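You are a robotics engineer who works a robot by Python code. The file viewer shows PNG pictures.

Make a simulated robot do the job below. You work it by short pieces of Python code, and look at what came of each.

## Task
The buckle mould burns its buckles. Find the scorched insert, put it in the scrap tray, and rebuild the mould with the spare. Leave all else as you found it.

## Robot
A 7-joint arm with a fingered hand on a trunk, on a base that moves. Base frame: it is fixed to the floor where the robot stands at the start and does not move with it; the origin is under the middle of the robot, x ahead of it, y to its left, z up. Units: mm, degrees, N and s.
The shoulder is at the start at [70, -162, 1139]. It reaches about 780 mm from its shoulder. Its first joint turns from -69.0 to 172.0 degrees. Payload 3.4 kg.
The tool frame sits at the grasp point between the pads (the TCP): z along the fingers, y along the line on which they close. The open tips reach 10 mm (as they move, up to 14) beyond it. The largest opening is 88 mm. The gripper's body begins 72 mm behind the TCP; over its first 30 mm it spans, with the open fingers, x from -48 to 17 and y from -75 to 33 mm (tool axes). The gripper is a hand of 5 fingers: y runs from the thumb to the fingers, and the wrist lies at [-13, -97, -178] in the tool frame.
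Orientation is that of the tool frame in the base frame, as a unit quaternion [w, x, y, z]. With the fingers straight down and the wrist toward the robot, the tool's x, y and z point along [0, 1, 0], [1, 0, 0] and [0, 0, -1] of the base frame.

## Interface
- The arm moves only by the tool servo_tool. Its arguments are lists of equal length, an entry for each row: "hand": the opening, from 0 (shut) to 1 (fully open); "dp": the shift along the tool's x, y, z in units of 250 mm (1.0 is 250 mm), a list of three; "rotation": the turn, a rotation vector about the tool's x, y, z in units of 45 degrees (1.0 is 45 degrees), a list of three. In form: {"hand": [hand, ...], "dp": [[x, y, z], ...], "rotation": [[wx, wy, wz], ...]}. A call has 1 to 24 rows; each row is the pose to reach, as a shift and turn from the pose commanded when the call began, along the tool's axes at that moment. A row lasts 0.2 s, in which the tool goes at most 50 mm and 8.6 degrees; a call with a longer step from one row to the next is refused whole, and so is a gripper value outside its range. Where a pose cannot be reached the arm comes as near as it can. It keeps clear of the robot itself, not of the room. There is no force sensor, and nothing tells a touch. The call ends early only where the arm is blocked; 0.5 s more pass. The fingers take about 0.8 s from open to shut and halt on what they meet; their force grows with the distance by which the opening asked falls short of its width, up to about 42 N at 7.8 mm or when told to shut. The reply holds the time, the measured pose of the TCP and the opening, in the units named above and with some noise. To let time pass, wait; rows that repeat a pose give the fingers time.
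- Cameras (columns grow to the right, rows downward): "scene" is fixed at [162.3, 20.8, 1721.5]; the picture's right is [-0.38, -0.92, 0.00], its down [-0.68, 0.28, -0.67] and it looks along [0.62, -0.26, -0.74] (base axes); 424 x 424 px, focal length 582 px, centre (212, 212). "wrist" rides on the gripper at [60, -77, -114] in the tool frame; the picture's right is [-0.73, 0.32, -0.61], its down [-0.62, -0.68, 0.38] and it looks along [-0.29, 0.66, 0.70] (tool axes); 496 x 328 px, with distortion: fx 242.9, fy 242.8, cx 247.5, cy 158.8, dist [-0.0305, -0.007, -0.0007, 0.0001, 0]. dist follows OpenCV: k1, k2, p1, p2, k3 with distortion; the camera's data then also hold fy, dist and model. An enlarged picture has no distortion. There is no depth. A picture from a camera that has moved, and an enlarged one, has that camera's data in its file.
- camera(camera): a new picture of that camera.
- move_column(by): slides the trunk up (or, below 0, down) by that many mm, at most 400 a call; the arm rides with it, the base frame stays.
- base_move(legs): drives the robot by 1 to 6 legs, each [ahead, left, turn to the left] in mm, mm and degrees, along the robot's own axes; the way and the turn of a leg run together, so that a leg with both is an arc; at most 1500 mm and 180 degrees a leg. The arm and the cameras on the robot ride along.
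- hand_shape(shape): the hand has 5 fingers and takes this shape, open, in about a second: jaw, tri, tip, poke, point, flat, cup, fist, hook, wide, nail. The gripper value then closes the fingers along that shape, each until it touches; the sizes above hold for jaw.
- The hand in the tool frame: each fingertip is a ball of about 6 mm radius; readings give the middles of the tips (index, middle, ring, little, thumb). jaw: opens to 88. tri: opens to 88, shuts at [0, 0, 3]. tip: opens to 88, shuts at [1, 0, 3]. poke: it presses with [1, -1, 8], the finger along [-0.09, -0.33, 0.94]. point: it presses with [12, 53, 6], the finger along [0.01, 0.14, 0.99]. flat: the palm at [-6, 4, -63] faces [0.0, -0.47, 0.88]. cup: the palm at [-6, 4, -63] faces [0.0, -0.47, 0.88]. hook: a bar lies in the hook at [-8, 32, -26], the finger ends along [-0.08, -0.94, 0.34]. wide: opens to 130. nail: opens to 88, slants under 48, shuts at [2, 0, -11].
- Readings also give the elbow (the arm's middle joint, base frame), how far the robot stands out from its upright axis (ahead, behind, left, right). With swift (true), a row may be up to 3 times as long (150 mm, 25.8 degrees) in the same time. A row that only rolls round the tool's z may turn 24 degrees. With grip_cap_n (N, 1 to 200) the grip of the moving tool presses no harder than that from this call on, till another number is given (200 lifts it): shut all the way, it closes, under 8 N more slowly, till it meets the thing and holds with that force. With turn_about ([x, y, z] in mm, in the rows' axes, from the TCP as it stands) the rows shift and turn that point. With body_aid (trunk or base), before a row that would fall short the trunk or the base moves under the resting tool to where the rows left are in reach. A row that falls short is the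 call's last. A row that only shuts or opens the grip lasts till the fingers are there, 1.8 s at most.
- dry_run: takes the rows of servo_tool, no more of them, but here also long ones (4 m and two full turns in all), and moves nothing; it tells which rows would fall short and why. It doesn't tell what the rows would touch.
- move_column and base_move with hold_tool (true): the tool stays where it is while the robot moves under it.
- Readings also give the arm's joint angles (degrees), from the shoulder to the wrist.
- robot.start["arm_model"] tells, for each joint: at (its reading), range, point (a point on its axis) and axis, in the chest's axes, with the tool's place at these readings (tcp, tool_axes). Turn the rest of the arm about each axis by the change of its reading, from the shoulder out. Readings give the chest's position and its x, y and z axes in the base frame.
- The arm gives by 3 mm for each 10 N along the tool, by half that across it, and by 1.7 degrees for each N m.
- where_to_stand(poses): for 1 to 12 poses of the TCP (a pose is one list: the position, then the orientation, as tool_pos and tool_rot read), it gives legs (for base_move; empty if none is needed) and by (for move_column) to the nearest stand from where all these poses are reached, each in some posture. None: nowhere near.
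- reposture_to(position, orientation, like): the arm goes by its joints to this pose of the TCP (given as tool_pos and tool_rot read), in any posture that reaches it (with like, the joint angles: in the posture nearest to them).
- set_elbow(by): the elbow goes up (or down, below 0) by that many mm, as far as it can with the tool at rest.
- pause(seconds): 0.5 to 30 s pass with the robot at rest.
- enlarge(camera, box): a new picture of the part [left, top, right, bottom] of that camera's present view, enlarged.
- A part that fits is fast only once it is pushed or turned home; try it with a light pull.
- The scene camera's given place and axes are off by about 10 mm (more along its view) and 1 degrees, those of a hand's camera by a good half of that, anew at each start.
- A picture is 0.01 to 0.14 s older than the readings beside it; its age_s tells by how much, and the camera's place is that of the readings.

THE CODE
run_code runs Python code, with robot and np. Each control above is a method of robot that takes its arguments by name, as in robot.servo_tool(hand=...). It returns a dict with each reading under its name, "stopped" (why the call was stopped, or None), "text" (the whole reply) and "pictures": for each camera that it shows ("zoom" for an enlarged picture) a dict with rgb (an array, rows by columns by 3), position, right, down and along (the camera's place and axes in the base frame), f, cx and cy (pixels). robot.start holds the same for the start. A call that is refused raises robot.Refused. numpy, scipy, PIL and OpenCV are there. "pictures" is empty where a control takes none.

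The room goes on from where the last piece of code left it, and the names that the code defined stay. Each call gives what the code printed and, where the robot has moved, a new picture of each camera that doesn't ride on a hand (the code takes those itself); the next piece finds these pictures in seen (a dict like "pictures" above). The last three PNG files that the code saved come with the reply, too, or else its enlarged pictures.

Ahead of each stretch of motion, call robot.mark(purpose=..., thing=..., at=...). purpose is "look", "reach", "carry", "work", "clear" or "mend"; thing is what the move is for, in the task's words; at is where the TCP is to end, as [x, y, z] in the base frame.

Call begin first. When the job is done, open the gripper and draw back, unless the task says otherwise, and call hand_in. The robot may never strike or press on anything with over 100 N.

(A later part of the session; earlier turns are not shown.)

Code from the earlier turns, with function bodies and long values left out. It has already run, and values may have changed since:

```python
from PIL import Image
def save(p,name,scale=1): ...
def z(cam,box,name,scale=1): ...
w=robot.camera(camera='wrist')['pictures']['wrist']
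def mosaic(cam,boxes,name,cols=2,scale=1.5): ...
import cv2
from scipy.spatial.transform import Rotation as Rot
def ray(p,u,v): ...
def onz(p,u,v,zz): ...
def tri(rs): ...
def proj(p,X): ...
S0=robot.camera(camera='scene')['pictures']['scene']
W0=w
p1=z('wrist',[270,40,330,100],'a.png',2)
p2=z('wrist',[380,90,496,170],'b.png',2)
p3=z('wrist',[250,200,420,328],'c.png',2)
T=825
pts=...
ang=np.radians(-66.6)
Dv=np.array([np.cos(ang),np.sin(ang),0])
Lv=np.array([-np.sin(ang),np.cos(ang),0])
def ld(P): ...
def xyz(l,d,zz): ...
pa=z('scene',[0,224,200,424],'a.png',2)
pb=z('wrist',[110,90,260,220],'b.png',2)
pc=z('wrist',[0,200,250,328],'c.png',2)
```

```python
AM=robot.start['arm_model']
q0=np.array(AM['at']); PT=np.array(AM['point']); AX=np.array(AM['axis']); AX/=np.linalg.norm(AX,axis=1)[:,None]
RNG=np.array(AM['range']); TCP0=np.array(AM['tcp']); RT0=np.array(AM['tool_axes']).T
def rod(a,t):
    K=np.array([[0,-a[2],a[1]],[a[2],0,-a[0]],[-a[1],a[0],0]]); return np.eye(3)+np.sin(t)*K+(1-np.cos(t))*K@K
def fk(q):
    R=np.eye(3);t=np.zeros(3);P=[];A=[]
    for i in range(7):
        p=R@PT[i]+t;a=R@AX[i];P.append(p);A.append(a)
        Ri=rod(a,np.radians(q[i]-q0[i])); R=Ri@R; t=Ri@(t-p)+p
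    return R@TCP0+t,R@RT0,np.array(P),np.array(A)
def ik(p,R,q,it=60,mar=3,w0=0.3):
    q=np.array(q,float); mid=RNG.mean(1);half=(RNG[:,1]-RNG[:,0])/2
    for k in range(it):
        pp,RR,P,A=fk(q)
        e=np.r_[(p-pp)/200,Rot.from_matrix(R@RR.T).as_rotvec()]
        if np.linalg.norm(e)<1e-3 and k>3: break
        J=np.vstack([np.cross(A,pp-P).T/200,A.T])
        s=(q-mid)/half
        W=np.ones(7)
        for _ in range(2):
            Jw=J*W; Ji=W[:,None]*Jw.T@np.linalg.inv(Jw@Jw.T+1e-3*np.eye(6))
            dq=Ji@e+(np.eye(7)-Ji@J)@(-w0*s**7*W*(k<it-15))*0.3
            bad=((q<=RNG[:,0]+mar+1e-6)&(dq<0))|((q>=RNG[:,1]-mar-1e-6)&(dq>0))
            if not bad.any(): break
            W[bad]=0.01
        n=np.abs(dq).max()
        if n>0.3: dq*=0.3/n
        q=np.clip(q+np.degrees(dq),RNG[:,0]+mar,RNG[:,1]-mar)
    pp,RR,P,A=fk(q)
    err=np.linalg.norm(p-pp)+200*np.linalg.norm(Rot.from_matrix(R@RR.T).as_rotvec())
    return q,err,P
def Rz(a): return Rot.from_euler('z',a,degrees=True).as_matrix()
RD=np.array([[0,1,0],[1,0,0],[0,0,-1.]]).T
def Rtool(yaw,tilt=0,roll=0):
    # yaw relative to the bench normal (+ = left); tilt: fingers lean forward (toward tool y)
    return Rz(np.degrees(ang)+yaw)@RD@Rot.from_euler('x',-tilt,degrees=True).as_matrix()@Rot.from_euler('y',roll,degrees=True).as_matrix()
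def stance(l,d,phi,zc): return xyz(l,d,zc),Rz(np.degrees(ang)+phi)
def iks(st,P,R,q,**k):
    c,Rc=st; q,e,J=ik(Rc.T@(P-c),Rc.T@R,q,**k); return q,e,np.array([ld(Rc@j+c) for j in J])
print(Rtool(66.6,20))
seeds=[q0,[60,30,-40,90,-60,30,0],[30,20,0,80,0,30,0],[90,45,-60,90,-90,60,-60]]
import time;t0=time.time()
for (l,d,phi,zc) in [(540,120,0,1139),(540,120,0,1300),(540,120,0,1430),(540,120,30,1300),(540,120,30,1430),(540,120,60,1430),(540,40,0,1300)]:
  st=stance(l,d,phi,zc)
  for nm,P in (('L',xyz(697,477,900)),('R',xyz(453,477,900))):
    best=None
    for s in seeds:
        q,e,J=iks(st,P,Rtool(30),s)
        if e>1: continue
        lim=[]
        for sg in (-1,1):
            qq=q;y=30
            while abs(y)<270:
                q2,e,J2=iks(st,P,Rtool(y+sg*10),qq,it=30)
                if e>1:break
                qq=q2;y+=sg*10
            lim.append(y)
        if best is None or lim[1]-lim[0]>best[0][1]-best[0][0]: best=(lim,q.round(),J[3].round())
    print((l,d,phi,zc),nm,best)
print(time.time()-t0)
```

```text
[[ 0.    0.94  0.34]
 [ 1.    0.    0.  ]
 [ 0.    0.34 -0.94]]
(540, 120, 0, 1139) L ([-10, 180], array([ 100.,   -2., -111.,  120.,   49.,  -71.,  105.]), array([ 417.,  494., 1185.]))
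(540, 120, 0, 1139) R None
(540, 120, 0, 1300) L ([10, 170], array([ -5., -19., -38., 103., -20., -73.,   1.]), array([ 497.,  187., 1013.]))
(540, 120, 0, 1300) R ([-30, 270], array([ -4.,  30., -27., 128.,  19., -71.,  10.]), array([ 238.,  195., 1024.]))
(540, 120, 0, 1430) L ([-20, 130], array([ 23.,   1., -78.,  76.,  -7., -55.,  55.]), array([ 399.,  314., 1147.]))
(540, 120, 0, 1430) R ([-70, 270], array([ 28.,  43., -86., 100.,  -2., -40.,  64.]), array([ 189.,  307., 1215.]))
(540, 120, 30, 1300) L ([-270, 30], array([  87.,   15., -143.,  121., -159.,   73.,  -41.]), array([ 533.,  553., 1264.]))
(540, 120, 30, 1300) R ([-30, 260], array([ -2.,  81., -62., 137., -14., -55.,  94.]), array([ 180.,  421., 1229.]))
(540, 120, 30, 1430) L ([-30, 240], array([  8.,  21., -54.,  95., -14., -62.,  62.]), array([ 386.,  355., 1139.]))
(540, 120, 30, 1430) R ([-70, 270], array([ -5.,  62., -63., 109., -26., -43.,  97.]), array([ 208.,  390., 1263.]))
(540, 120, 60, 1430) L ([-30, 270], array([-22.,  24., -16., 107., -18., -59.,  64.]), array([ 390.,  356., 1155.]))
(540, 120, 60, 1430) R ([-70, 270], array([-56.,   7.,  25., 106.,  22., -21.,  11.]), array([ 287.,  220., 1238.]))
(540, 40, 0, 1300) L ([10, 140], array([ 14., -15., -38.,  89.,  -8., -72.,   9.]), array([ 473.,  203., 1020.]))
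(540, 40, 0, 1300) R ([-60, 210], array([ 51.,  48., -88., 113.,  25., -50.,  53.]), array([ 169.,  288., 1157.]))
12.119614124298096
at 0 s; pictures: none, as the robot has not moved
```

```python
def vint(r1,r2):
    (o1,d1),(o2,d2)=r1,r2
    t=np.linalg.solve(np.c_[d1[:2],-d2[:2]],(o2-o1)[:2]); return ld(o1+t[0]*d1),ld(o2+t[1]*d2)
print('post left edge',vint(ray(S0,1060/2.5,195/2.5),ray(p3,720/2,373/2)),vint(ray(S0,895/2.5,715/2.5),ray(p3,190/2,402/2)))
print('post right edge',vint(ray(S0,1060/2.5,400/2.5),ray(p3,720/2,469/2)),vint(ray(S0,952/2.5,735/2.5),ray(p3,190/2,470/2)))
print('post foot',ld(onz(pc,790/2,449/2,0)),ld(onz(pc,790/2,484/2,0)),'leg',ld(onz(pc,700/2,400/2,0)),ld(onz(pc,700/2,422/2,0)))
print('door frame',ld(onz(pb,312/2,398/2,0)),ld(onz(pb,358/2,412/2,0)),'leg',ld(onz(pb,515/2,382/2,0)),ld(onz(pa,484/2,670/2,0)),'skirt',ld(onz(pa,330/2,750/2,0)))
print('shelf1',ld(tri([ray(pa,438/2,345/2),ray(pb,705/2,250/2)])[0]),'shelf2',ld(tri([ray(pa,470/2,483/2),ray(pb,615/2,322/2)])[0]))
print(S0['position'],pa['position'],robot.camera(camera='wrist')['pictures']['wrist']['position'],W0['position'])
ps=robot.enlarge(camera='scene',box=[180,115,220,155])['pictures']['zoom']
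for u,v in ((742-636,192),(1121-636,156),(773-636,332)): print('spare',ld(onz(ps,u/1.5,v/1.5,T+24)))
print('spare bottom',ld(onz(ps,(775-636)/1.5,443/1.5,T)))
pt=robot.enlarge(camera='scene',box=[175,85,245,155])['pictures']['zoom']
for u,v,zz in ((320,128,T+35),(460,45,T+35),(400,185,T+35),(325,205,T),(382,242,T)): print('tray',ld(onz(pt,u/1.5,v/1.5,zz)))
```

```text
post left edge (array([ 334.63,  512.94, 1403.95]), array([334.63, 512.94, 915.44])) (array([ 330.46,  502.8 , 1083.55]), array([330.46, 502.8 , 601.52]))
post right edge (array([ 299.8 ,  486.37, 1340.17]), array([299.8 , 486.37, 919.22])) (array([ 295.16,  492.06, 1112.1 ]), array([295.16, 492.06, 610.63]))
post foot [324.21 551.6    0.  ] [285.29 556.45   0.  ] leg [375.41 423.     0.  ] [351.28 427.09   0.  ]
door frame [845.84 220.62   0.  ] [844.25 268.2    0.  ] leg [931.97 432.96   0.  ] [966.41 436.06   0.  ] skirt [998.53 318.2    0.  ]
shelf1 [1039.7   518.79  253.01] shelf2 [1041.27  518.38   58.6 ]
[ 162.3   20.8 1721.5] [ 162.3   20.8 1721.5] [ 264.6  153.  1178.6] [ 264.6  153.  1178.6]
spare [941.06 768.95 849.  ]
spare [906.81 813.71 849.  ]
spare [915.13 749.99 849.  ]
spare bottom [917.83 752.04 825.  ]
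tray [966.27 873.91 860.  ]
tray [964.83 927.11 860.  ]
tray [933.78 870.86 860.  ]
tray [973.94 883.63 825.  ]
tray [951.44 882.74 825.  ]
at 0 s; pictures: 034_zoom.png, 035_zoom.png
```

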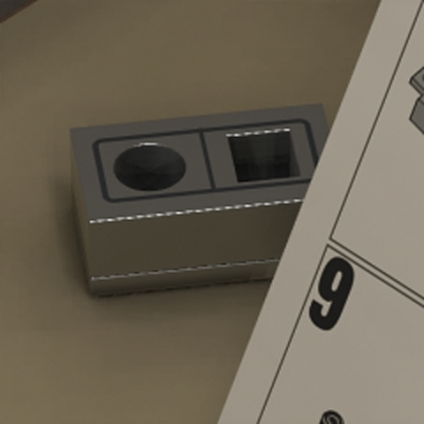

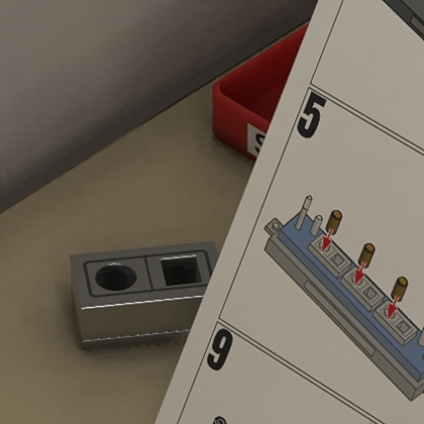

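```python
SH=PT[1]
def swivel(P):
    n=P[5]-P[1];n/=np.linalg.norm(n);e=P[3]-P[1];e-=n*(e@n)
    dn=np.array([0,0,-1.]);dn-=n*(dn@n);dn/=np.linalg.norm(dn);out=np.cross(dn,n)
    return np.degrees(np.arctan2(e@out,e@dn))
def iksw(p,R,sw,q,it=25):
    q=np.array(q,float)
    for k in range(it):
        pp,RR,P,A=fk(q); s=swivel(P)
        e=np.r_[(p-pp)/200,Rot.from_matrix(R@RR.T).as_rotvec(),np.radians((sw-s+180)%360-180)]
        if np.linalg.norm(e)<2e-3: return q,True,P
        J=np.vstack([np.cross(A,pp-P).T/200,A.T,np.zeros(7)])
        for i in range(4):
            P2=P.copy();P2[i+1:]+=1e-3*np.cross(A[i],P[i+1:]-P[i]);J[6,i]=np.radians(swivel(P2)-s)/1e-3
        dq=np.linalg.solve(J.T@J+1e-4*np.eye(7),J.T@e);n=np.abs(dq).max()
        if n>0.5:dq*=0.5/n
        q+=np.degrees(dq)
    return q,False,P
def margin(q): return np.minimum(q-RNG[:,0],RNG[:,1]-q).min()
def table(st,P,yaws,sws=(0,20,40,60,80,100),tilt=0,roll=0):
    c,Rc=st;out=[]
    for sw in sws:
        q=np.array([20,20,-30,90,0,-40,20.]);row={}
        for y in sorted(yaws,key=lambda a:(a<30,abs(a-30))):
            if y<30 and 30 in row and y==max(a for a in yaws if a<30): q=row[30][1]
            q2,ok,J=iksw(Rc.T@(P-c),Rc.T@Rtool(y,tilt,roll),sw,q)
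            if ok:q=q2
            row[y]=(margin(q2) if ok else -99,q,J[3])
        out.append(' sw%3d '%sw+' '.join('%4d'%row[y][0] for y in yaws)+'  elbow(chest) '+str(row[0][2].round())+' q0 '+str(row[0][1].round()))
    return '\n'.join(out)
print(swivel(fk(q0)[2]))
yaws=[-90,-60,-30,0,30,60,90,120,150,180]
for s in [(550,-30,15,1350),(550,20,30,1400),(550,-30,45,1350)]:
    st=stance(*s)
    for nm,P in (('L',xyz(697,477,900)),('M',xyz(575,477,870)),('R',xyz(453,477,900))):
        print(s,nm,yaws);print(table(st,P,yaws,sws=(0,25,50,75)))
```

```text
127.65900360971503
(550, -30, 15, 1350) L [-90, -60, -30, 0, 30, 60, 90, 120, 150, 180]
 sw  0  -99   -8   -1   11   16   15    5    1  -99  -99  elbow(chest) [ 197.  -96. -275.] q0 [ 20. -10. -25.  75. -25. -70.  45.]
 sw 25  -99  -11   -7    6   19   22   14    5  -99  -99  elbow(chest) [ 232. -148. -263.] q0 [ 28.   1. -45.  75. -11. -75.  61.]
 sw 50  -99  -11   -9    5   22   32   25    9  -99  -99  elbow(chest) [ 275. -184. -231.] q0 [ 40.   9. -67.  75.   3. -76.  78.]
 sw 75  -99   -8   -5    8   27   43   38   14  -99  -99  elbow(chest) [ 317. -196. -184.] q0 [ 53.  12. -91.  75.  18. -73.  95.]
(550, -30, 15, 1350) M [-90, -60, -30, 0, 30, 60, 90, 120, 150, 180]
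 sw  0  -19  -11    3   17   21   10   -2  -11  -99  -99  elbow(chest) [ 142. -146. -301.] q0 [  8.  -2. -11.  88. -17. -63.  30.]
 sw 25  -22  -17   -3   13   24   20    7   -4  -99  -99  elbow(chest) [ 167. -217. -289.] q0 [ 14.  13. -31.  88.  -9. -67.  50.]
 sw 50  -21  -18   -6   12   29   32   20    3  -99  -99  elbow(chest) [ 209. -269. -255.] q0 [ 25.  25. -54.  88.   0. -69.  69.]
 sw 75  -16  -13   -4   13   35   46   34   13  -99  -99  elbow(chest) [ 260. -295. -205.] q0 [ 42.  31. -82.  88.  10. -67.  89.]
(550, -30, 15, 1350) R [-90, -60, -30, 0, 30, 60, 90, 120, 150, 180]
 sw  0  -25  -11    4   13    8   -4  -18  -27  -31  -31  elbow(chest) [ 111. -168. -307.] q0 [  2.   0.  10. 101.  -3. -67.   6.]
 sw 25  -32  -19   -2   13   17    7   -6  -19  -27  -30  elbow(chest) [ 109. -254. -293.] q0 [  2.  18.  -8. 101.   2. -67.  28.]
 sw 50  -32  -22   -5   15   27   22    7   -8  -19  -25  elbow(chest) [ 132. -327. -254.] q0 [  8.  35. -28. 101.   7. -66.  50.]
 sw 75  -24  -17   -3   18   38   39   23    3  -11  -19  elbow(chest) [ 176. -375. -197.] q0 [ 24.  48. -57. 101.  11. -62.  73.]
(550, 20, 30, 1400) L [-90, -60, -30, 0, 30, 60, 90, 120, 150, 180]
 sw  0  -20  -16   -3   13   22   20    6   -7  -13  -99  elbow(chest) [ 129. -142. -304.] q0 [  6.  -2. -17.  86. -29. -68.  53.]
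 sw 25  -21  -21  -11    5   23   27   16    2   -8  -99  elbow(chest) [ 162. -208. -292.] q0 [ 13.  12. -38.  86. -17. -75.  70.]
 sw 50  -19  -21  -13    2   23   36   30   14   -1  -99  elbow(chest) [ 210. -255. -260.] q0 [ 26.  22. -61.  86.  -4. -78.  89.]
 sw 75  -15  -15  -10    3   24   44   45   27    6  -99  elbow(chest) [ 264. -273. -214.] q0 [ 42.  27. -87.  86.   9. -78. 107.]
(550, 20, 30, 1400) M [-90, -60, -30, 0, 30, 60, 90, 120, 150, 180]
 sw  0  -22  -10    7   22   21   15   -1  -14  -22  -24  elbow(chest) [  59. -161. -310.] q0 [ -7.  -0.   2.  94. -20. -55.  35.]
 sw 25  -26  -17   -1   19   33   26   10   -4  -15  -20  elbow(chest) [  71. -240. -300.] q0 [ -5.  16. -17.  94. -16. -61.  57.]
 sw 50  -24  -19   -6   15   35   38   24    7   -6  -14  elbow(chest) [ 109. -306. -271.] q0 [  4.  31. -39.  94. -10. -66.  78.]
 sw 75  -17  -15   -5   12   37   51   40   21    4   -7  elbow(chest) [ 166. -345. -230.] q0 [ 20.  41. -68.  94.  -3. -68.  99.]
(550, 20, 30, 1400) R [-90, -60, -30, 0, 30, 60, 90, 120, 150, 180]
 sw  0  -22   -4   14   16   14   -3  -19  -30  -37  -40  elbow(chest) [  33. -139. -307.] q0 [-11.  -7.  31. 106.   1. -56.  -2.]
 sw 25  -29  -14    6   25   24    9   -6  -20  -30  -36  elbow(chest) [   1. -222. -296.] q0 [-18.  10.  14. 106.  -1. -56.  24.]
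 sw 50  -30  -18    1   24   34   25    9   -6  -18  -27  elbow(chest) [   3. -307. -265.] q0 [-20.  28.  -3. 106.  -2. -56.  50.]
 sw 75  -23  -16    0   23   41   42   26    8   -5  -15  elbow(chest) [  37. -377. -220.] q0 [-15.  46. -23. 106.  -3. -57.  75.]
(550, -30, 45, 1350) L [-90, -60, -30, 0, 30, 60, 90, 120, 150, 180]
 sw  0  -33  -23   -8    6   14    7   -6  -19  -28  -29  elbow(chest) [ 126. -167. -305.] q0 [  5.   1.   6.  98. -23. -74.  39.]
 sw 25  -36  -30  -17    0   15   16    5   -8  -20  -26  elbow(chest) [ 129. -250. -291.] q0 [  6.  18. -12.  98. -13. -81.  59.]
 sw 50  -33  -30  -19   -1   18   27   20    5  -10  -20  elbow(chest) [ 155. -320. -252.] q0 [ 14.  34. -33.  98.  -1. -83.  79.]
 sw 75  -25  -23  -15    0   22   39   37   20    1  -13  elbow(chest) [ 199. -364. -195.] q0 [ 30.  46. -62.  98.  11. -81. 100.]
(550, -30, 45, 1350) M [-90, -60, -30, 0, 30, 60, 90, 120, 150, 180]
 sw  0  -28  -14    3   18   16    2  -13  -25  -33  -37  elbow(chest) [  66. -159. -310.] q0 [ -5.  -3.  28. 104. -12. -63.  19.]
 sw 25  -34  -23   -4   14   22   14    0  -15  -26  -33  elbow(chest) [  39. -243. -298.] q0 [-11.  14.  11. 104.  -8. -66.  42.]
 sw 50  -33  -25   -9   12   29   28   14   -1  -15  -24  elbow(chest) [  42. -324. -263.] q0 [-12.  32.  -6. 104.  -3. -68.  65.]
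 sw 75  -24  -20   -8   12   35   44   32   13   -3  -14  elbow(chest) [  76. -388. -211.] q0 [ -5.  50. -28. 104.   2. -69.  88.]
(550, -30, 45, 1350) R [-90, -60, -30, 0, 30, 60, 90, 120, 150, 180]
 sw  0  -25   -8    8   12    1  -14  -28  -39  -45  -48  elbow(chest) [  64. -154. -310.] q0 [ -4.  -6.  55. 111.   7. -68. -11.]
 sw 25  -34  -17    2   15   12    0  -15  -28  -38  -44  elbow(chest) [  -2. -218. -296.] q0 [-18.   7.  39. 111.   9. -65.  13.]
 sw 50  -35  -21    0   19   25   16    0  -14  -26  -35  elbow(chest) [ -40. -295. -257.] q0 [-28.  23.  25. 111.  10. -61.  37.]
 sw 75  -28  -19    0   23   27   30   18    0  -13  -22  elbow(chest) [ -40. -370. -201.] q0 [-36.  41.  13. 111.   9. -58.  63.]
at 0 s; pictures: none, as the robot has not moved
```

```python
CAM=np.array(S0['position'])
def segd(a,b,c,d):
    t=np.linspace(0,1,40)[:,None];P=a+(b-a)*t;u=d-c
    s=np.clip((P-c)@u/(u@u),0,1)[:,None];return np.linalg.norm(P-(c+s*u),axis=1).min()
tg=[('L0',(697,477,900),0),('L90',(697,477,900),90),('I1',(650,477,865),0),('I3',(500,477,865),0),('R-20',(453,477,900),-20),('R60',(453,477,900),60),('pl',(715,595,835),0),('pk',(800,480,835),30)]
for d in (-20,30,80):
 for phi in (0,20,40):
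  for zc in (1280,1360):
    st=stance(555,d,phi,zc);c,Rc=st;s=''
    for nm,P,y in tg:
        P=xyz(*P)
        q,ok,J=iksw(Rc.T@(P-c),Rc.T@Rtool(y),25,[20,20,-30,90,0,-40,40.])
        J=J@Rc.T+c
        v=min(segd(J[0],J[1],CAM,P)-70,segd(J[1],J[3],CAM,P)-60,segd(J[3],J[5],CAM,P)-50)
        s+=' %s %3d/%3d'%(nm,margin(q) if ok else -99,v)
    print(d,phi,zc,s)
```

```text
-20 0 1280  L0  -2/ 12 L90   7/ -5 I1   2/ 11 I3   5/  2 R-20  -8/ 21 R60   0/-10 pl -99/ 35 pk  -2/-10
-20 0 1360  L0  11/ 16 L90  11/-29 I1  17/ 15 I3  21/  3 R-20   6/ 24 R60  11/-16 pl -99/106 pk -99/ -8
-20 20 1280  L0  -9/  6 L90   1/  3 I1  -3/  8 I3   3/  2 R-20 -10/ 23 R60  -5/-12 pl  20/ 16 pk  20/-21
-20 20 1360  L0   5/  8 L90  13/ -7 I1  12/ 10 I3  20/  4 R-20   5/ 25 R60   6/-19 pl -99/ 34 pk  15/-13
-20 40 1280  L0 -13/  5 L90  -3/  2 I1  -4/  9 I3   5/  5 R-20  -7/ 27 R60 -10/-19 pl  12/ 11 pk  14/-24
-20 40 1360  L0   1/  7 L90   7/ -7 I1  10/ 11 I3  22/  6 R-20   9/ 29 R60   1/-27 pl  32/ 20 pk  31/-20
30 0 1280  L0  -9/  3 L90   3/  7 I1  -3/  4 I3   1/  0 R-20 -13/ 18 R60  -3/ -8 pl  -2/ 20 pk   4/-22
30 0 1360  L0   5/  4 L90  16/ -3 I1  12/  6 I3  18/  1 R-20   2/ 21 R60   9/-13 pl -99/ 23 pk -99/ 21
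30 20 1280  L0 -15/ -3 L90   0/ 12 I1  -8/  0 I3   1/  1 R-20 -12/ 20 R60  -7/-12 pl  12/  3 pk  14/-29
30 20 1360  L0   0/ -3 L90  11/  4 I1   7/  0 I3  18/  2 R-20   4/ 23 R60   5/-18 pl  17/ 14 pk  19/-28
30 40 1280  L0 -19/ -4 L90  -4/ 10 I1  -9/  0 I3   6/  4 R-20  -7/ 27 R60 -12/-20 pl   5/  1 pk   9/-32
30 40 1360  L0  -3/ -4 L90   7/  0 I1   6/  1 I3  23/  5 R-20  10/ 29 R60   0/-28 pl  22/  5 pk  25/-32
80 0 1280  L0 -15/ -6 L90   2/ 16 I1  -9/ -4 I3   0/ -2 R-20 -16/ 15 R60  -4/ -7 pl   7/  0 pk   7/-31
80 0 1360  L0   0/ -7 L90  14/  8 I1   6/ -4 I3  15/ -1 R-20   0/ 17 R60   8/-12 pl -99/-34 pk   2/-29
80 20 1280  L0 -21/-14 L90  -1/ -1 I1 -13/-10 I3   1/ -1 R-20 -13/ 17 R60  -8/-12 pl   4/ -7 pk   9/-38
80 20 1360  L0  -6/-22 L90  11/-22 I1   1/-15 I3  17/  0 R-20   3/ 20 R60   4/-19 pl  22/ -6 pk  21/-46
80 40 1280  L0 -24/-19 L90  -4/-19 I1 -13/-10 I3   8/  4 R-20  -4/ 27 R60 -14/-23 pl   0/ -8 pk   4/-46
80 40 1360  L0  -8/-37 L90   9/-36 I1   1/-27 I3  25/  5 R-20  12/ 29 R60  -2/-32 pl  16/ -8 pk  20/-58
at 0 s; pictures: none, as the robot has not moved
```

```python
LAST={}
def upd(r):
    global LAST
    LAST=r
    if r.get('stopped'): print('STOPPED:',r['stopped'])
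    return r
robot.mark(purpose='reach',thing='buckle mould',at=[344,93,1306])
r=upd(robot.move_column(by=240))
print(r['text'])
s=robot.camera(camera='scene')['pictures']['scene'];print(s['position'])
W1=robot.camera(camera='wrist')['pictures']['wrist'];save(W1,'a.png',2)
```

```text
t: 3.3
tool_pos: [345.0, 93.5, 1305.4]
tool_rot: [-0.002, 0.707, 0.707, -0.001]
finger_gap: 87.2
shape: jaw
fingertips: [[5.1, 49.5, 1.3], [-8.9, 50.2, 2.8], [-22.7, 49.7, 0.8], [-36.3, 48.0, -16.5], [-0.6, -50.4, 0.5]]
joint angles: [131.5, 4.0, -98.6, 124.5, -90.9, 80.7, -59.8]
elbow: [306.0, -155.9, 1580.0]
trunk travel left (down, up): [-865.0, 75.0]
robot x, y, heading: [0.8, -4.0, -0.2]
stands out: [408.0, 261.0, 261.0, 261.0]
chest position: [0.2, -1.6, 1378.8]
chest axes: [[1.0, 0.0, -0.0005], [0.0, 1.0, 0.0004], [0.0005, -0.0004, 1.0]]
[ 162.3   20.8 1721.5]
at 3 s; pictures: scene, a.png
```

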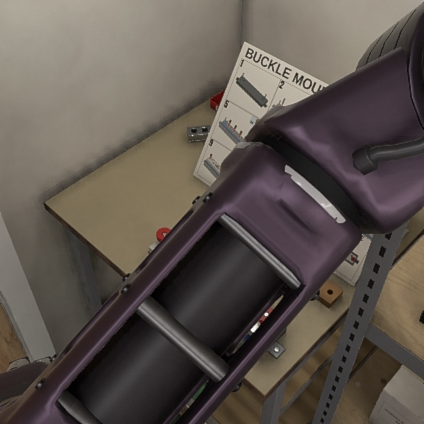

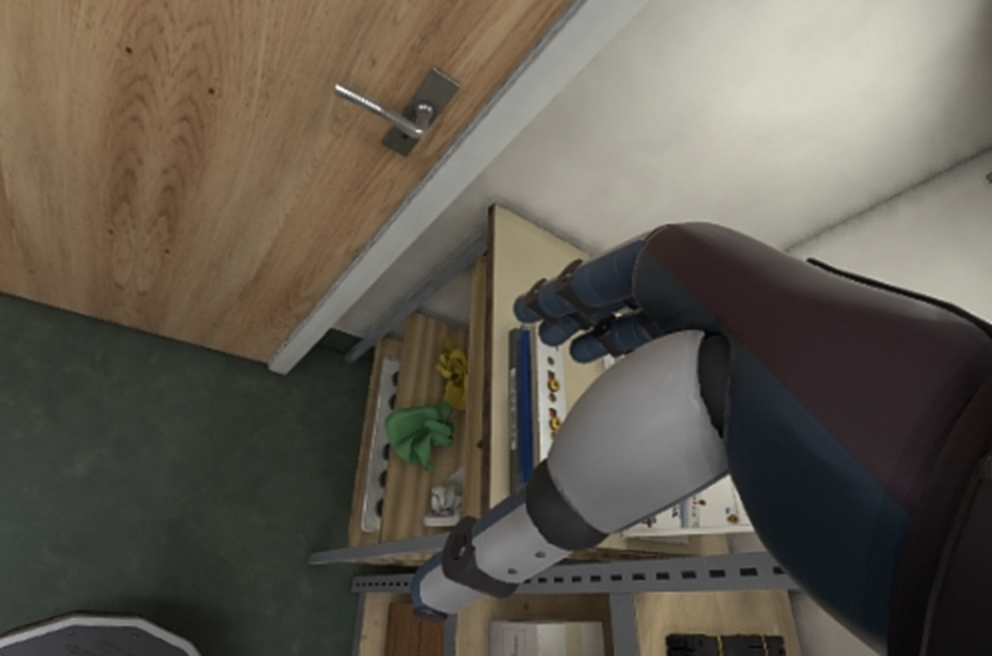

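```python
def onl(p,u,v,l):
    o,d=ray(p,u,v);return o+d*(l-o@Lv)/(d@Lv)
print('corner',ld(tri([ray(W0,290.5,61.5),ray(W1,247.5,102)])[0]),tri([ray(W0,290.5,61.5),ray(W1,247.5,102),ray(S0,44.4,203.2)]))
print('handle',ld(onl(W1,338/2,90/2,800)),ld(onl(W1,420/2,130/2,800)),ld(onl(W1,425/2,108/2,860)))
print('floor seen',[ld(onz(W1,u,v,0)).round() for u,v in ((0,148),(0,230),(0,320),(137,187))])
print('shelf low',ld(tri([ray(W0,420/2,305/2),ray(W1,378/2,337/2)])[0]),ld(tri([ray(W0,392/2,540/2),ray(W1,348/2,545/2)])[0]))
print('shelf up',ld(tri([ray(W0,455/2,275/2),ray(W1,406/2,317/2)])[0]))
st=stance(550,0,17,1379);c,Rc=st
Ppre=xyz(670,440,1060);Rpre=Rtool(40)
q1,ok,J=iksw(Rc.T@(Ppre-c),Rc.T@Rpre,30,[20,20,-30,90,0,-40,40.]);print(q1,ok,J[3],Rc.T@(Ppre-c))
qs=np.array(LAST['joint angles'])
for t in np.linspace(0,1,9):
    p,R,J,A=fk(qs+(q1-qs)*t);print(ld(p+[0,0,1379]).round(),ld(J[3]+[0,0,1379]).round(),p.round())
```

```text
corner [970.43 400.76 833.79] (array([1065.6 ,   18.58,  827.9 ]), [1.3830448824274824, 7.493864242846948, 8.866697401936126])
handle [ 800.     32.84 1023.52] [ 800.    136.39 1031.49] [ 860.    144.54 1020.25]
floor seen [array([ 858., -394.,   -0.]), array([ 505., -262.,    0.]), array([ 174., -151.,    0.]), array([834., 238.,   0.])]
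shelf low [931.29 449.37 219.  ] [387.78 468.12 157.44]
shelf up [920.32 442.51 397.21]
[ 24.18  16.63 -37.29 117.41  16.84 -89.74  23.  ] True [ 213.56 -232.92 -264.94] [ 455.86  -13.89 -319.  ]
[ 353.   50. 1306.] [ 218.  262. 1582.] [343.  95. -73.]
[ 287.  -59. 1293.] [ 250.  285. 1525.] [240. 168. -86.]
[ 251. -133. 1366.] [ 270.  303. 1461.] [177. 221. -13.]
[ 281. -140. 1469.] [ 276.  316. 1393.] [202. 240.  90.]
[ 372.  -81. 1528.] [ 267.  323. 1325.] [310. 222. 149.]
[ 477.   17. 1494.] [ 244.  324. 1259.] [444. 174. 115.]
[ 536.  112. 1370.] [ 208.  320. 1200.] [537. 110.  -9.]
[ 514.  174. 1204.] [ 160.  311. 1151.] [ 541.   45. -175.]
[ 413.  194. 1060.] [ 103.  299. 1114.] [ 456.  -14. -319.]
at 3 s; pictures: none, as the robot has not moved
```

```python
def quat(R):
    x,y,zz,w_=Rot.from_matrix(R).as_quat();return [float(w_),float(x),float(y),float(zz)]
def q2R(q): return Rot.from_quat([q[1],q[2],q[3],q[0]]).as_matrix()
st=stance(545,0,17,1379);c,Rc=st
Ppre=xyz(670,470,1000);Rpre=Rtool(45,8)
q1,ok,J=iksw(Rc.T@(Ppre-c),Rc.T@Rpre,30,[20,20,-30,90,0,-40,40.]);print(q1,ok,J[3],Rc.T@(Ppre-c))
Pn=Rc.T@(Ppre-c)+np.array([0,0,1379]);Rn=Rc.T@Rpre
robot.mark(purpose='reach',thing='left nut of the buckle mould',at=Pn.round().tolist())
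try:
    r=upd(robot.reposture_to(position=Pn.tolist(),orientation=quat(Rn),like=q1.tolist()));print(r['text'])
except robot.Refused as e: print(e)
W2=robot.camera(camera='wrist')['pictures']['wrist'];save(W2,'a.png',2)
```

```text
[ 17.64  18.   -35.03 106.05  16.6  -65.03  12.75] True [ 182.44 -240.95 -277.44] [ 486.01  -17.88 -379.  ]
t: 8.0
tool_pos: [486.6, -18.3, 999.7]
tool_rot: [0.038, 0.513, 0.856, 0.061]
finger_gap: 88.0
shape: jaw
fingertips: [[5.1, 49.5, 1.3], [-8.9, 50.2, 2.8], [-22.7, 49.7, 0.8], [-36.3, 48.0, -16.5], [-0.6, -50.4, 0.5]]
joint angles: [17.8, 17.9, -35.3, 106.4, 16.3, -65.4, 13.0]
elbow: [181.3, -239.9, 1099.1]
trunk travel left (down, up): [-865.0, 75.0]
robot x, y, heading: [0.8, -4.0, -0.2]
stands out: [552.0, 261.0, 261.0, 310.0]
chest position: [0.1, -2.2, 1377.9]
chest axes: [[1.0, 0.0, -0.0004], [0.0, 1.0, 0.0012], [0.0004, -0.0012, 1.0]]
at 8 s; pictures: scene, a.png
```

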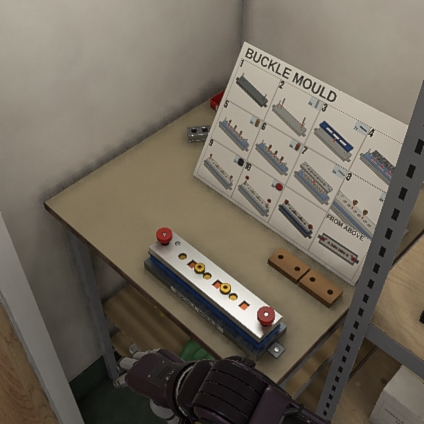

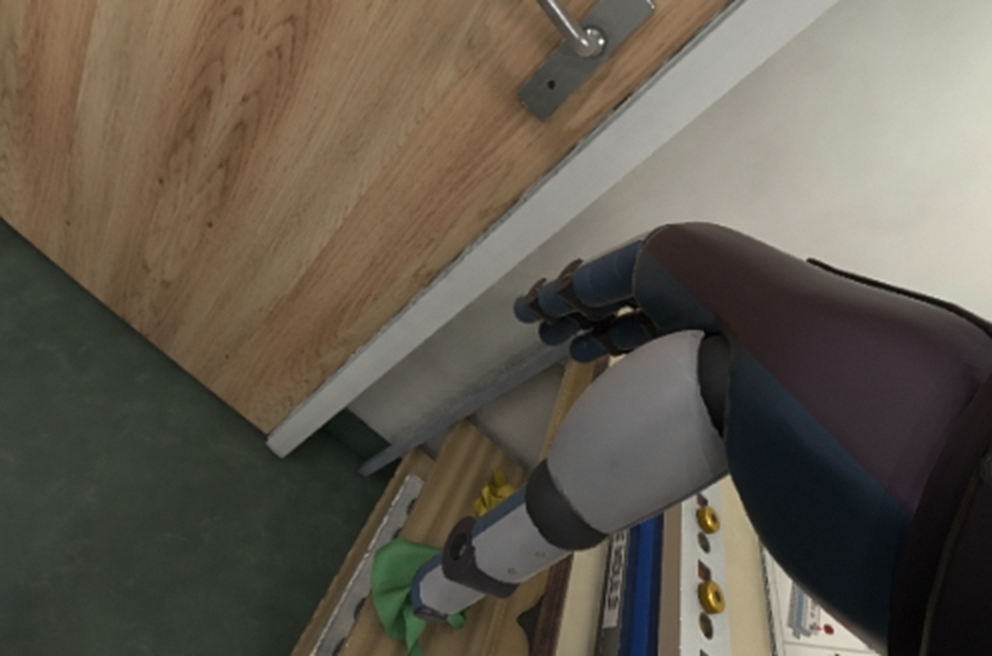

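```python
def zoom(cam,box): return robot.enlarge(camera=cam,box=[float(b) for b in box])['pictures']['zoom']
REF={}
for k,b in {'L':[135,215,205,285],'M':[180,250,250,320],'R':[225,295,295,365],'rack':[262,235,345,318],'all':[135,215,305,385],'spare':[175,85,245,155]}.items(): REF[k]=zoom('scene',b)
REF['w2']=zoom('wrist',[290,235,400,325])
tgt=xyz(545,0,0)[:2];th=np.radians(-66.6+17)
ch=Rz(-np.degrees(th)/2)[:2,:2]@tgt/(np.sin(th/2)/(th/2))
print(ch,np.degrees(th))
robot.mark(purpose='reach',thing='left nut of the buckle mould',at=Ppre.round().tolist())
r=upd(robot.base_move(legs=[[float(ch[0]),float(ch[1]),float(np.degrees(th))]]));print(r['text'])
print(ld(r['tool_pos']),ld(r['chest position']))
W3=robot.camera(camera='wrist')['pictures']['wrist'];save(W3,'a.png',2)
```

```text
[374.86 419.25] -49.599999999999994
t: 11.3
tool_pos: [802.0, -167.8, 1000.8]
tool_rot: [0.058, 0.822, 0.564, 0.04]
finger_gap: 88.0
shape: jaw
fingertips: [[5.1, 49.5, 1.3], [-8.9, 50.2, 2.8], [-22.7, 49.7, 0.8], [-36.3, 48.0, -16.5], [-0.6, -50.4, 0.5]]
joint angles: [17.7, 17.9, -35.3, 106.4, 16.3, -65.4, 13.0]
elbow: [436.6, -82.1, 1096.6]
trunk travel left (down, up): [-864.0, 76.0]
robot x, y, heading: [500.5, 213.3, -49.1]
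stands out: [551.0, 261.0, 261.0, 311.0]
chest position: [497.1, 210.9, 1377.7]
chest axes: [[0.6529, -0.7574, 0.0005], [0.7574, 0.6529, 0.0022], [-0.002, -0.0011, 1.0]]
[ 669.4   472.51 1000.8 ] [ 539.97    3.87 1377.7 ]
at 11 s; pictures: scene, a.png
```

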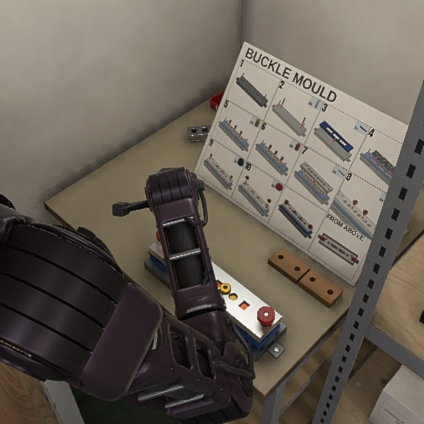

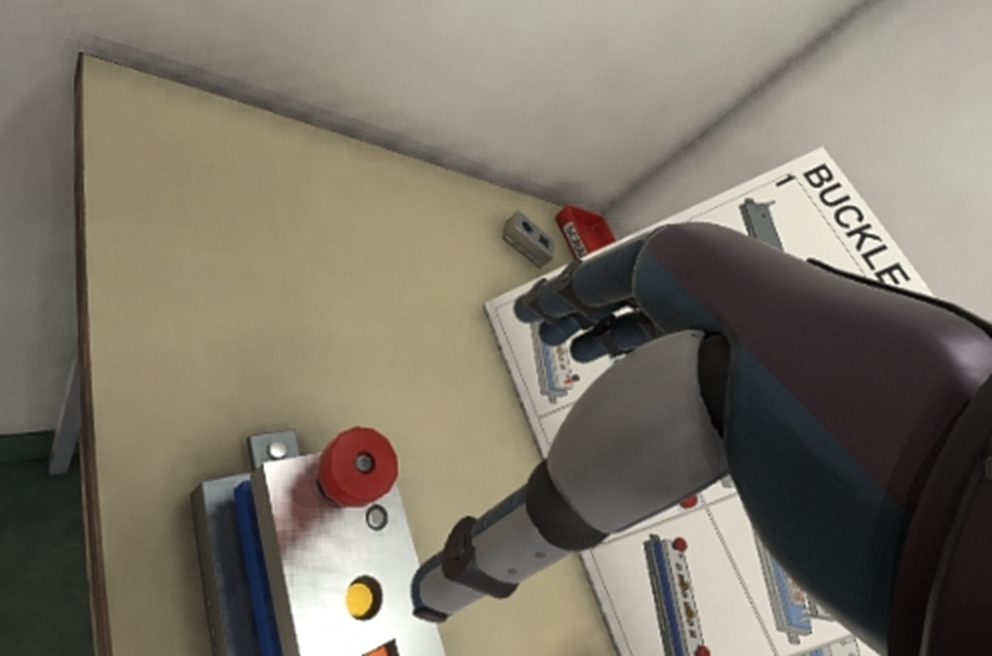

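```python
OBS={}
def grid(p,name=None,scale=2,marks=(),step=50):
    im=cv2.resize(np.ascontiguousarray(p['rgb'].astype('uint8')),None,fx=scale,fy=scale,interpolation=cv2.INTER_CUBIC)
    for m in marks:
        u,v=(np.array(m[:2])+0.5)*scale-0.5
        if abs(u)<5000 and abs(v)<5000: cv2.drawMarker(im,(int(round(u)),int(round(v))),m[2] if len(m)>2 else (0,255,0),cv2.MARKER_CROSS,9,1)
    if name: Image.fromarray(im).save(name)
    return im
def state(r=None):
    r=r or LAST
    return np.array(r['tool_pos'],float),q2R(r['tool_rot'])
A1=zoom('wrist',[90,200,255,309]);grid(A1,'a.png')
A2=zoom('wrist',[230,90,330,156]);grid(A2,'b.png')
A3=zoom('wrist',[20,10,103,65]);A4=zoom('wrist',[370,50,453,105]);A5=zoom('wrist',[140,270,223,325])
robot.mark(purpose='reach',thing='left nut of the buckle mould',at=Ppre.round().tolist())
r=upd(robot.hand_shape(shape='tri'));print(r['text'])
W4=robot.camera(camera='wrist')['pictures']['wrist'];grid(W4,'c.png')
print(W3['position'],W4['position'],W3['along'],W4['along'])
```

```text
t: 12.2
tool_pos: [804.2, -166.8, 1000.5]
tool_rot: [0.058, 0.822, 0.564, 0.04]
finger_gap: 86.5
shape: tri
fingertips: [[6.7, 48.8, 2.0], [-6.9, 50.1, 3.2], [-21.0, -5.9, -43.1], [-31.1, -7.0, -46.9], [-0.6, -50.4, 0.5]]
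joint angles: [17.7, 17.9, -35.3, 106.4, 16.3, -65.4, 13.0]
elbow: [436.6, -82.1, 1096.6]
trunk travel left (down, up): [-864.0, 76.0]
robot x, y, heading: [500.6, 213.3, -49.1]
stands out: [547.0, 261.0, 261.0, 310.0]
chest position: [500.2, 211.2, 1378.7]
chest axes: [[0.653, -0.7573, -0.0005], [0.7573, 0.653, 0.0011], [-0.0005, -0.0011, 1.0]]
[ 736.   -77.5 1100.9] [ 737.9  -78.3 1100.3] [ 0.59 -0.54 -0.6 ] [ 0.59 -0.54 -0.6 ]
at 12 s; pictures: scene, a.png, b.png, c.png
```

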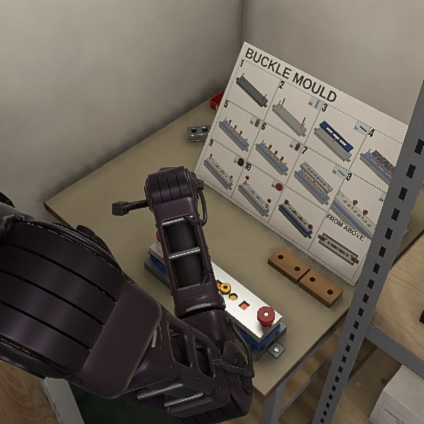

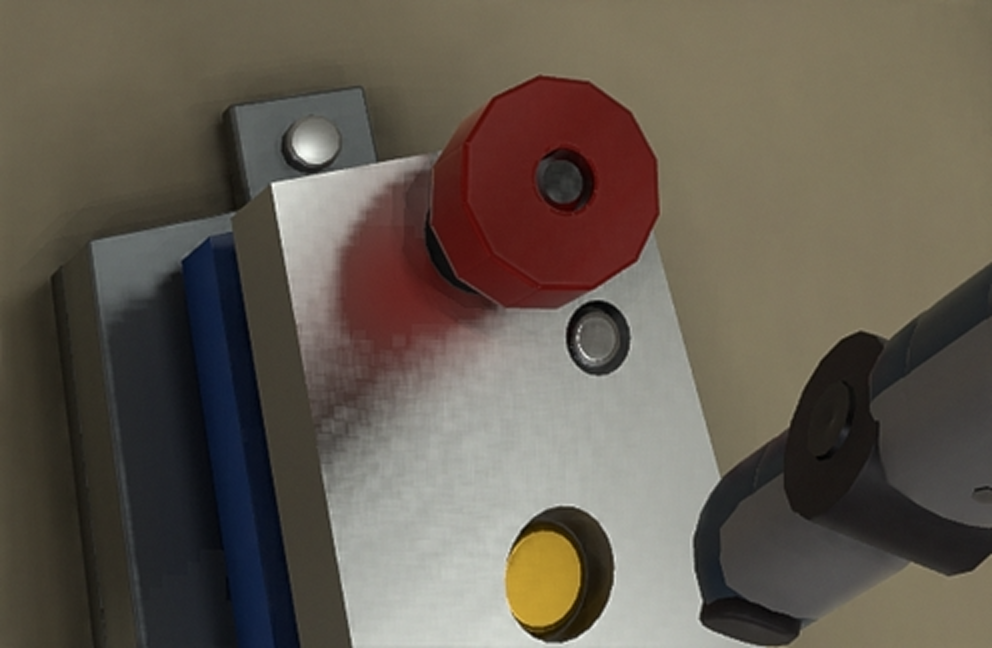

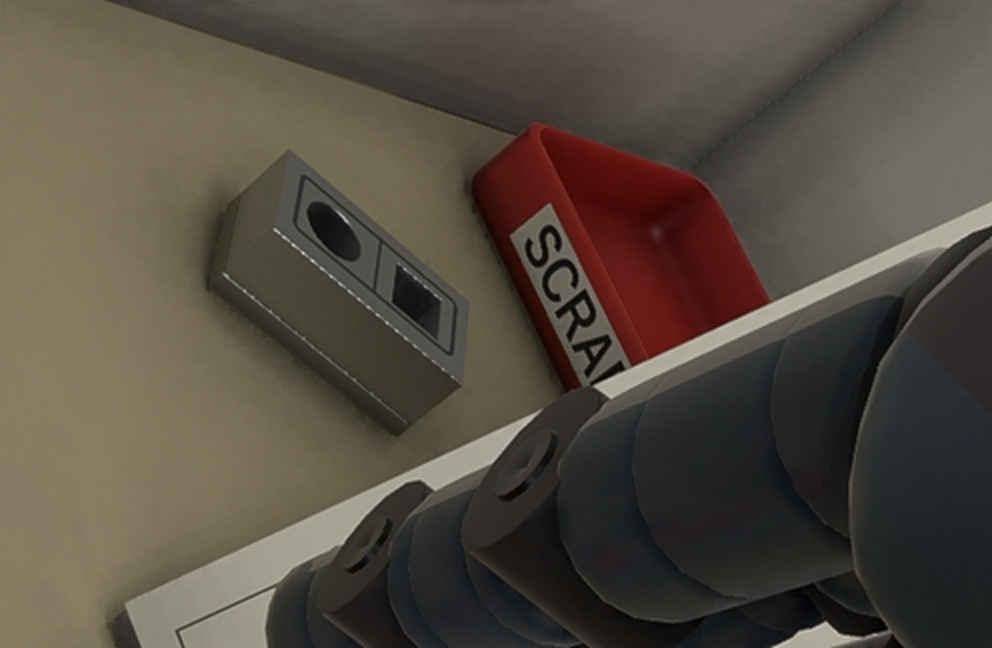

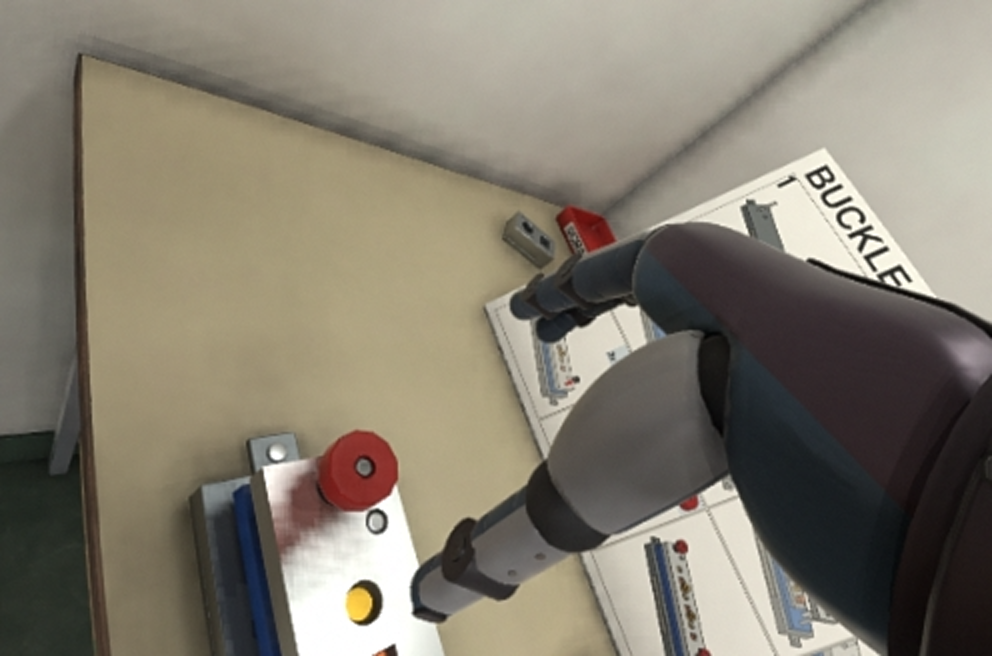

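```python
A1=zoom('wrist',[90,200,255,309]);grid(A1,'a.png')
A2=zoom('wrist',[225,90,325,156]);
A3=zoom('wrist',[10,5,93,60]);A4=zoom('wrist',[370,50,453,105])
P,R=state()
ft=np.array(LAST['fingertips'])
F1=zoom('wrist',[230,125,313,180]);F2=zoom('wrist',[180,268,263,323])
def circ(p,X,r,n=24):
    d=X-p['position'];d/=np.linalg.norm(d);a=np.cross(d,[0,0,1.]);a/=np.linalg.norm(a);b=np.cross(d,a)
    return [proj(p,X+r*(np.cos(t)*a+np.sin(t)*b)) for t in np.linspace(0,2*np.pi,n,endpoint=False)]
Image.fromarray(np.vstack([grid(F1,marks=circ(F1,P+R@ft[0],6)+circ(F1,P+R@ft[1],6)),grid(F2,marks=circ(F2,P+R@ft[4],6))])).save('b.png')
grid(REF['L'],'c.png')
print(R.T@(W4['position']-P),R.T@W4['right'],R.T@W4['along'])
```

```text
[  58.75  -78.74 -111.97] [-0.73  0.32 -0.61] [-0.29  0.66  0.7 ]
at 12 s; pictures: a.png, b.png, c.png
```

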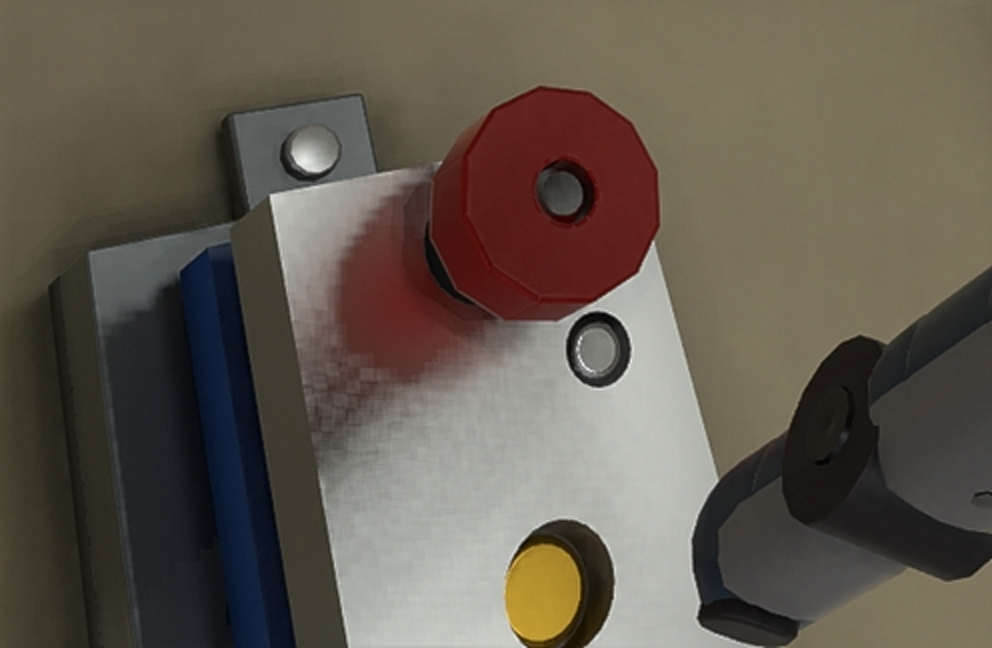

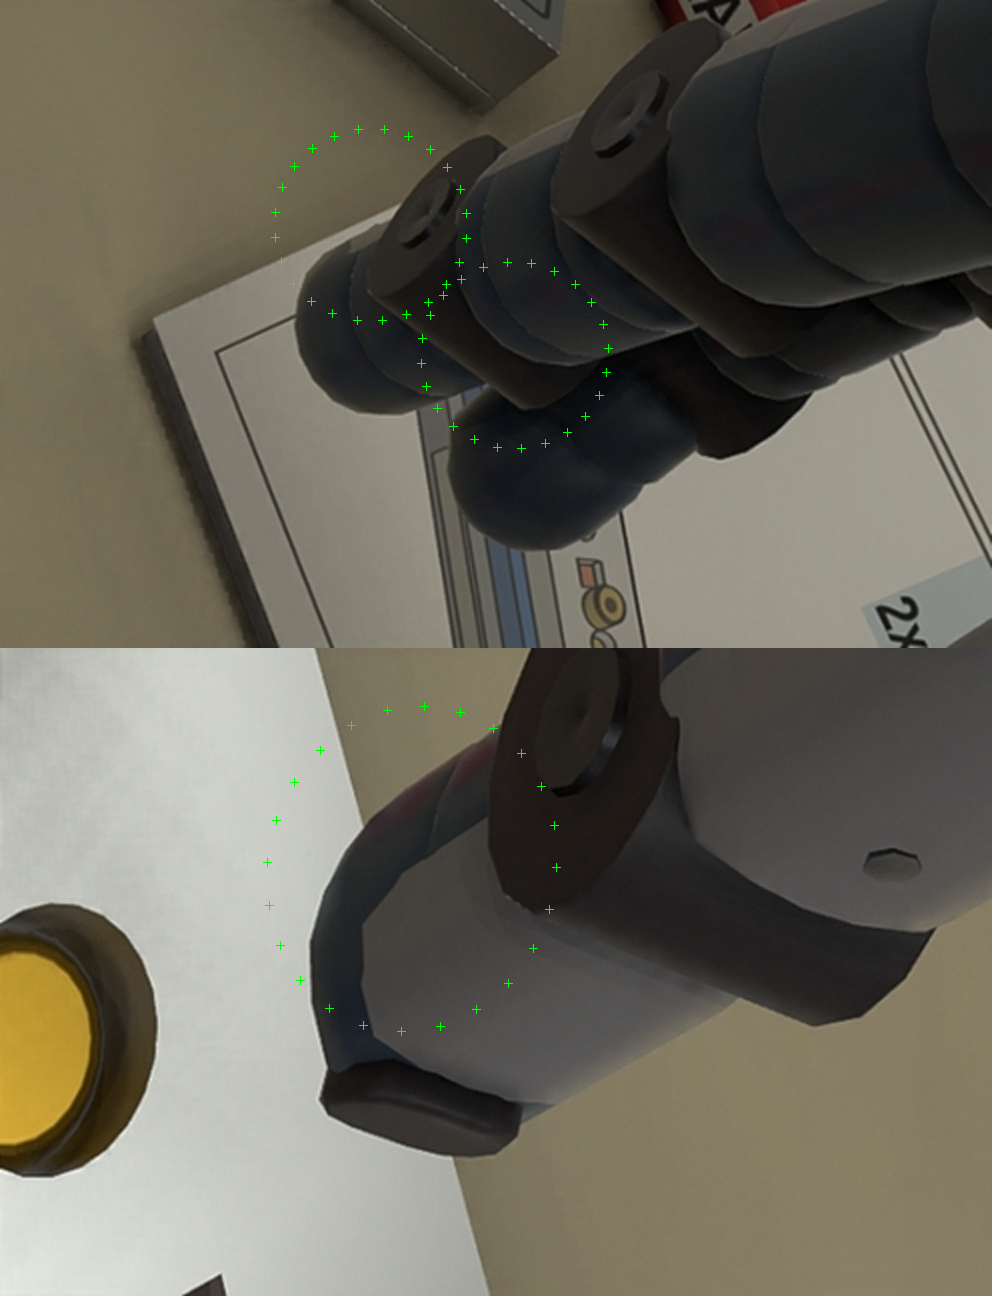

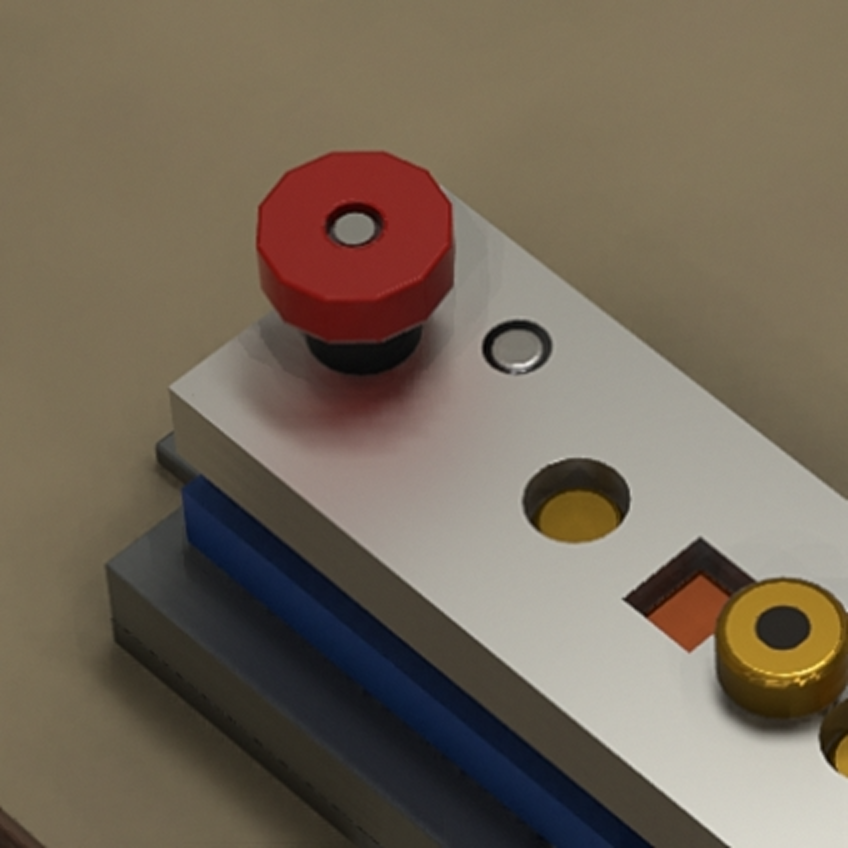

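```python
for i in range(4):
    r=robot.camera(camera='wrist');p=r['pictures']['wrist']
    print({k:v for k,v in r.items() if k in('t','tool_pos','tool_rot','joint angles')},p['position'],np.array2string(p['along'],precision=5),p['age_s'])
print(r['text'])
Image.fromarray(np.vstack([grid(A3),grid(A4)])).save('a.png')
grid(A2,'b.png')
B1=zoom('scene',[20,170,90,240]);B2=zoom('scene',[220,20,290,90]);B3=zoom('scene',[170,140,240,210])
Image.fromarray(np.vstack([np.hstack([grid(B1,scale=1.5),grid(B2,scale=1.5)]),np.hstack([grid(B3,scale=1.5),grid(REF['spare'],scale=1.5)])])).save('c.png')
```

```text
{} [ 737.9  -78.3 1100.3] [ 0.5936 -0.5396 -0.5971] 0.037
{} [ 737.9  -78.3 1100.3] [ 0.5936 -0.5396 -0.5971] 0.037
{} [ 737.9  -78.3 1100.3] [ 0.5936 -0.5396 -0.5971] 0.037
{} [ 737.9  -78.3 1100.3] [ 0.5936 -0.5396 -0.5971] 0.037
taken
at 12 s; pictures: a.png, b.png, c.png
```

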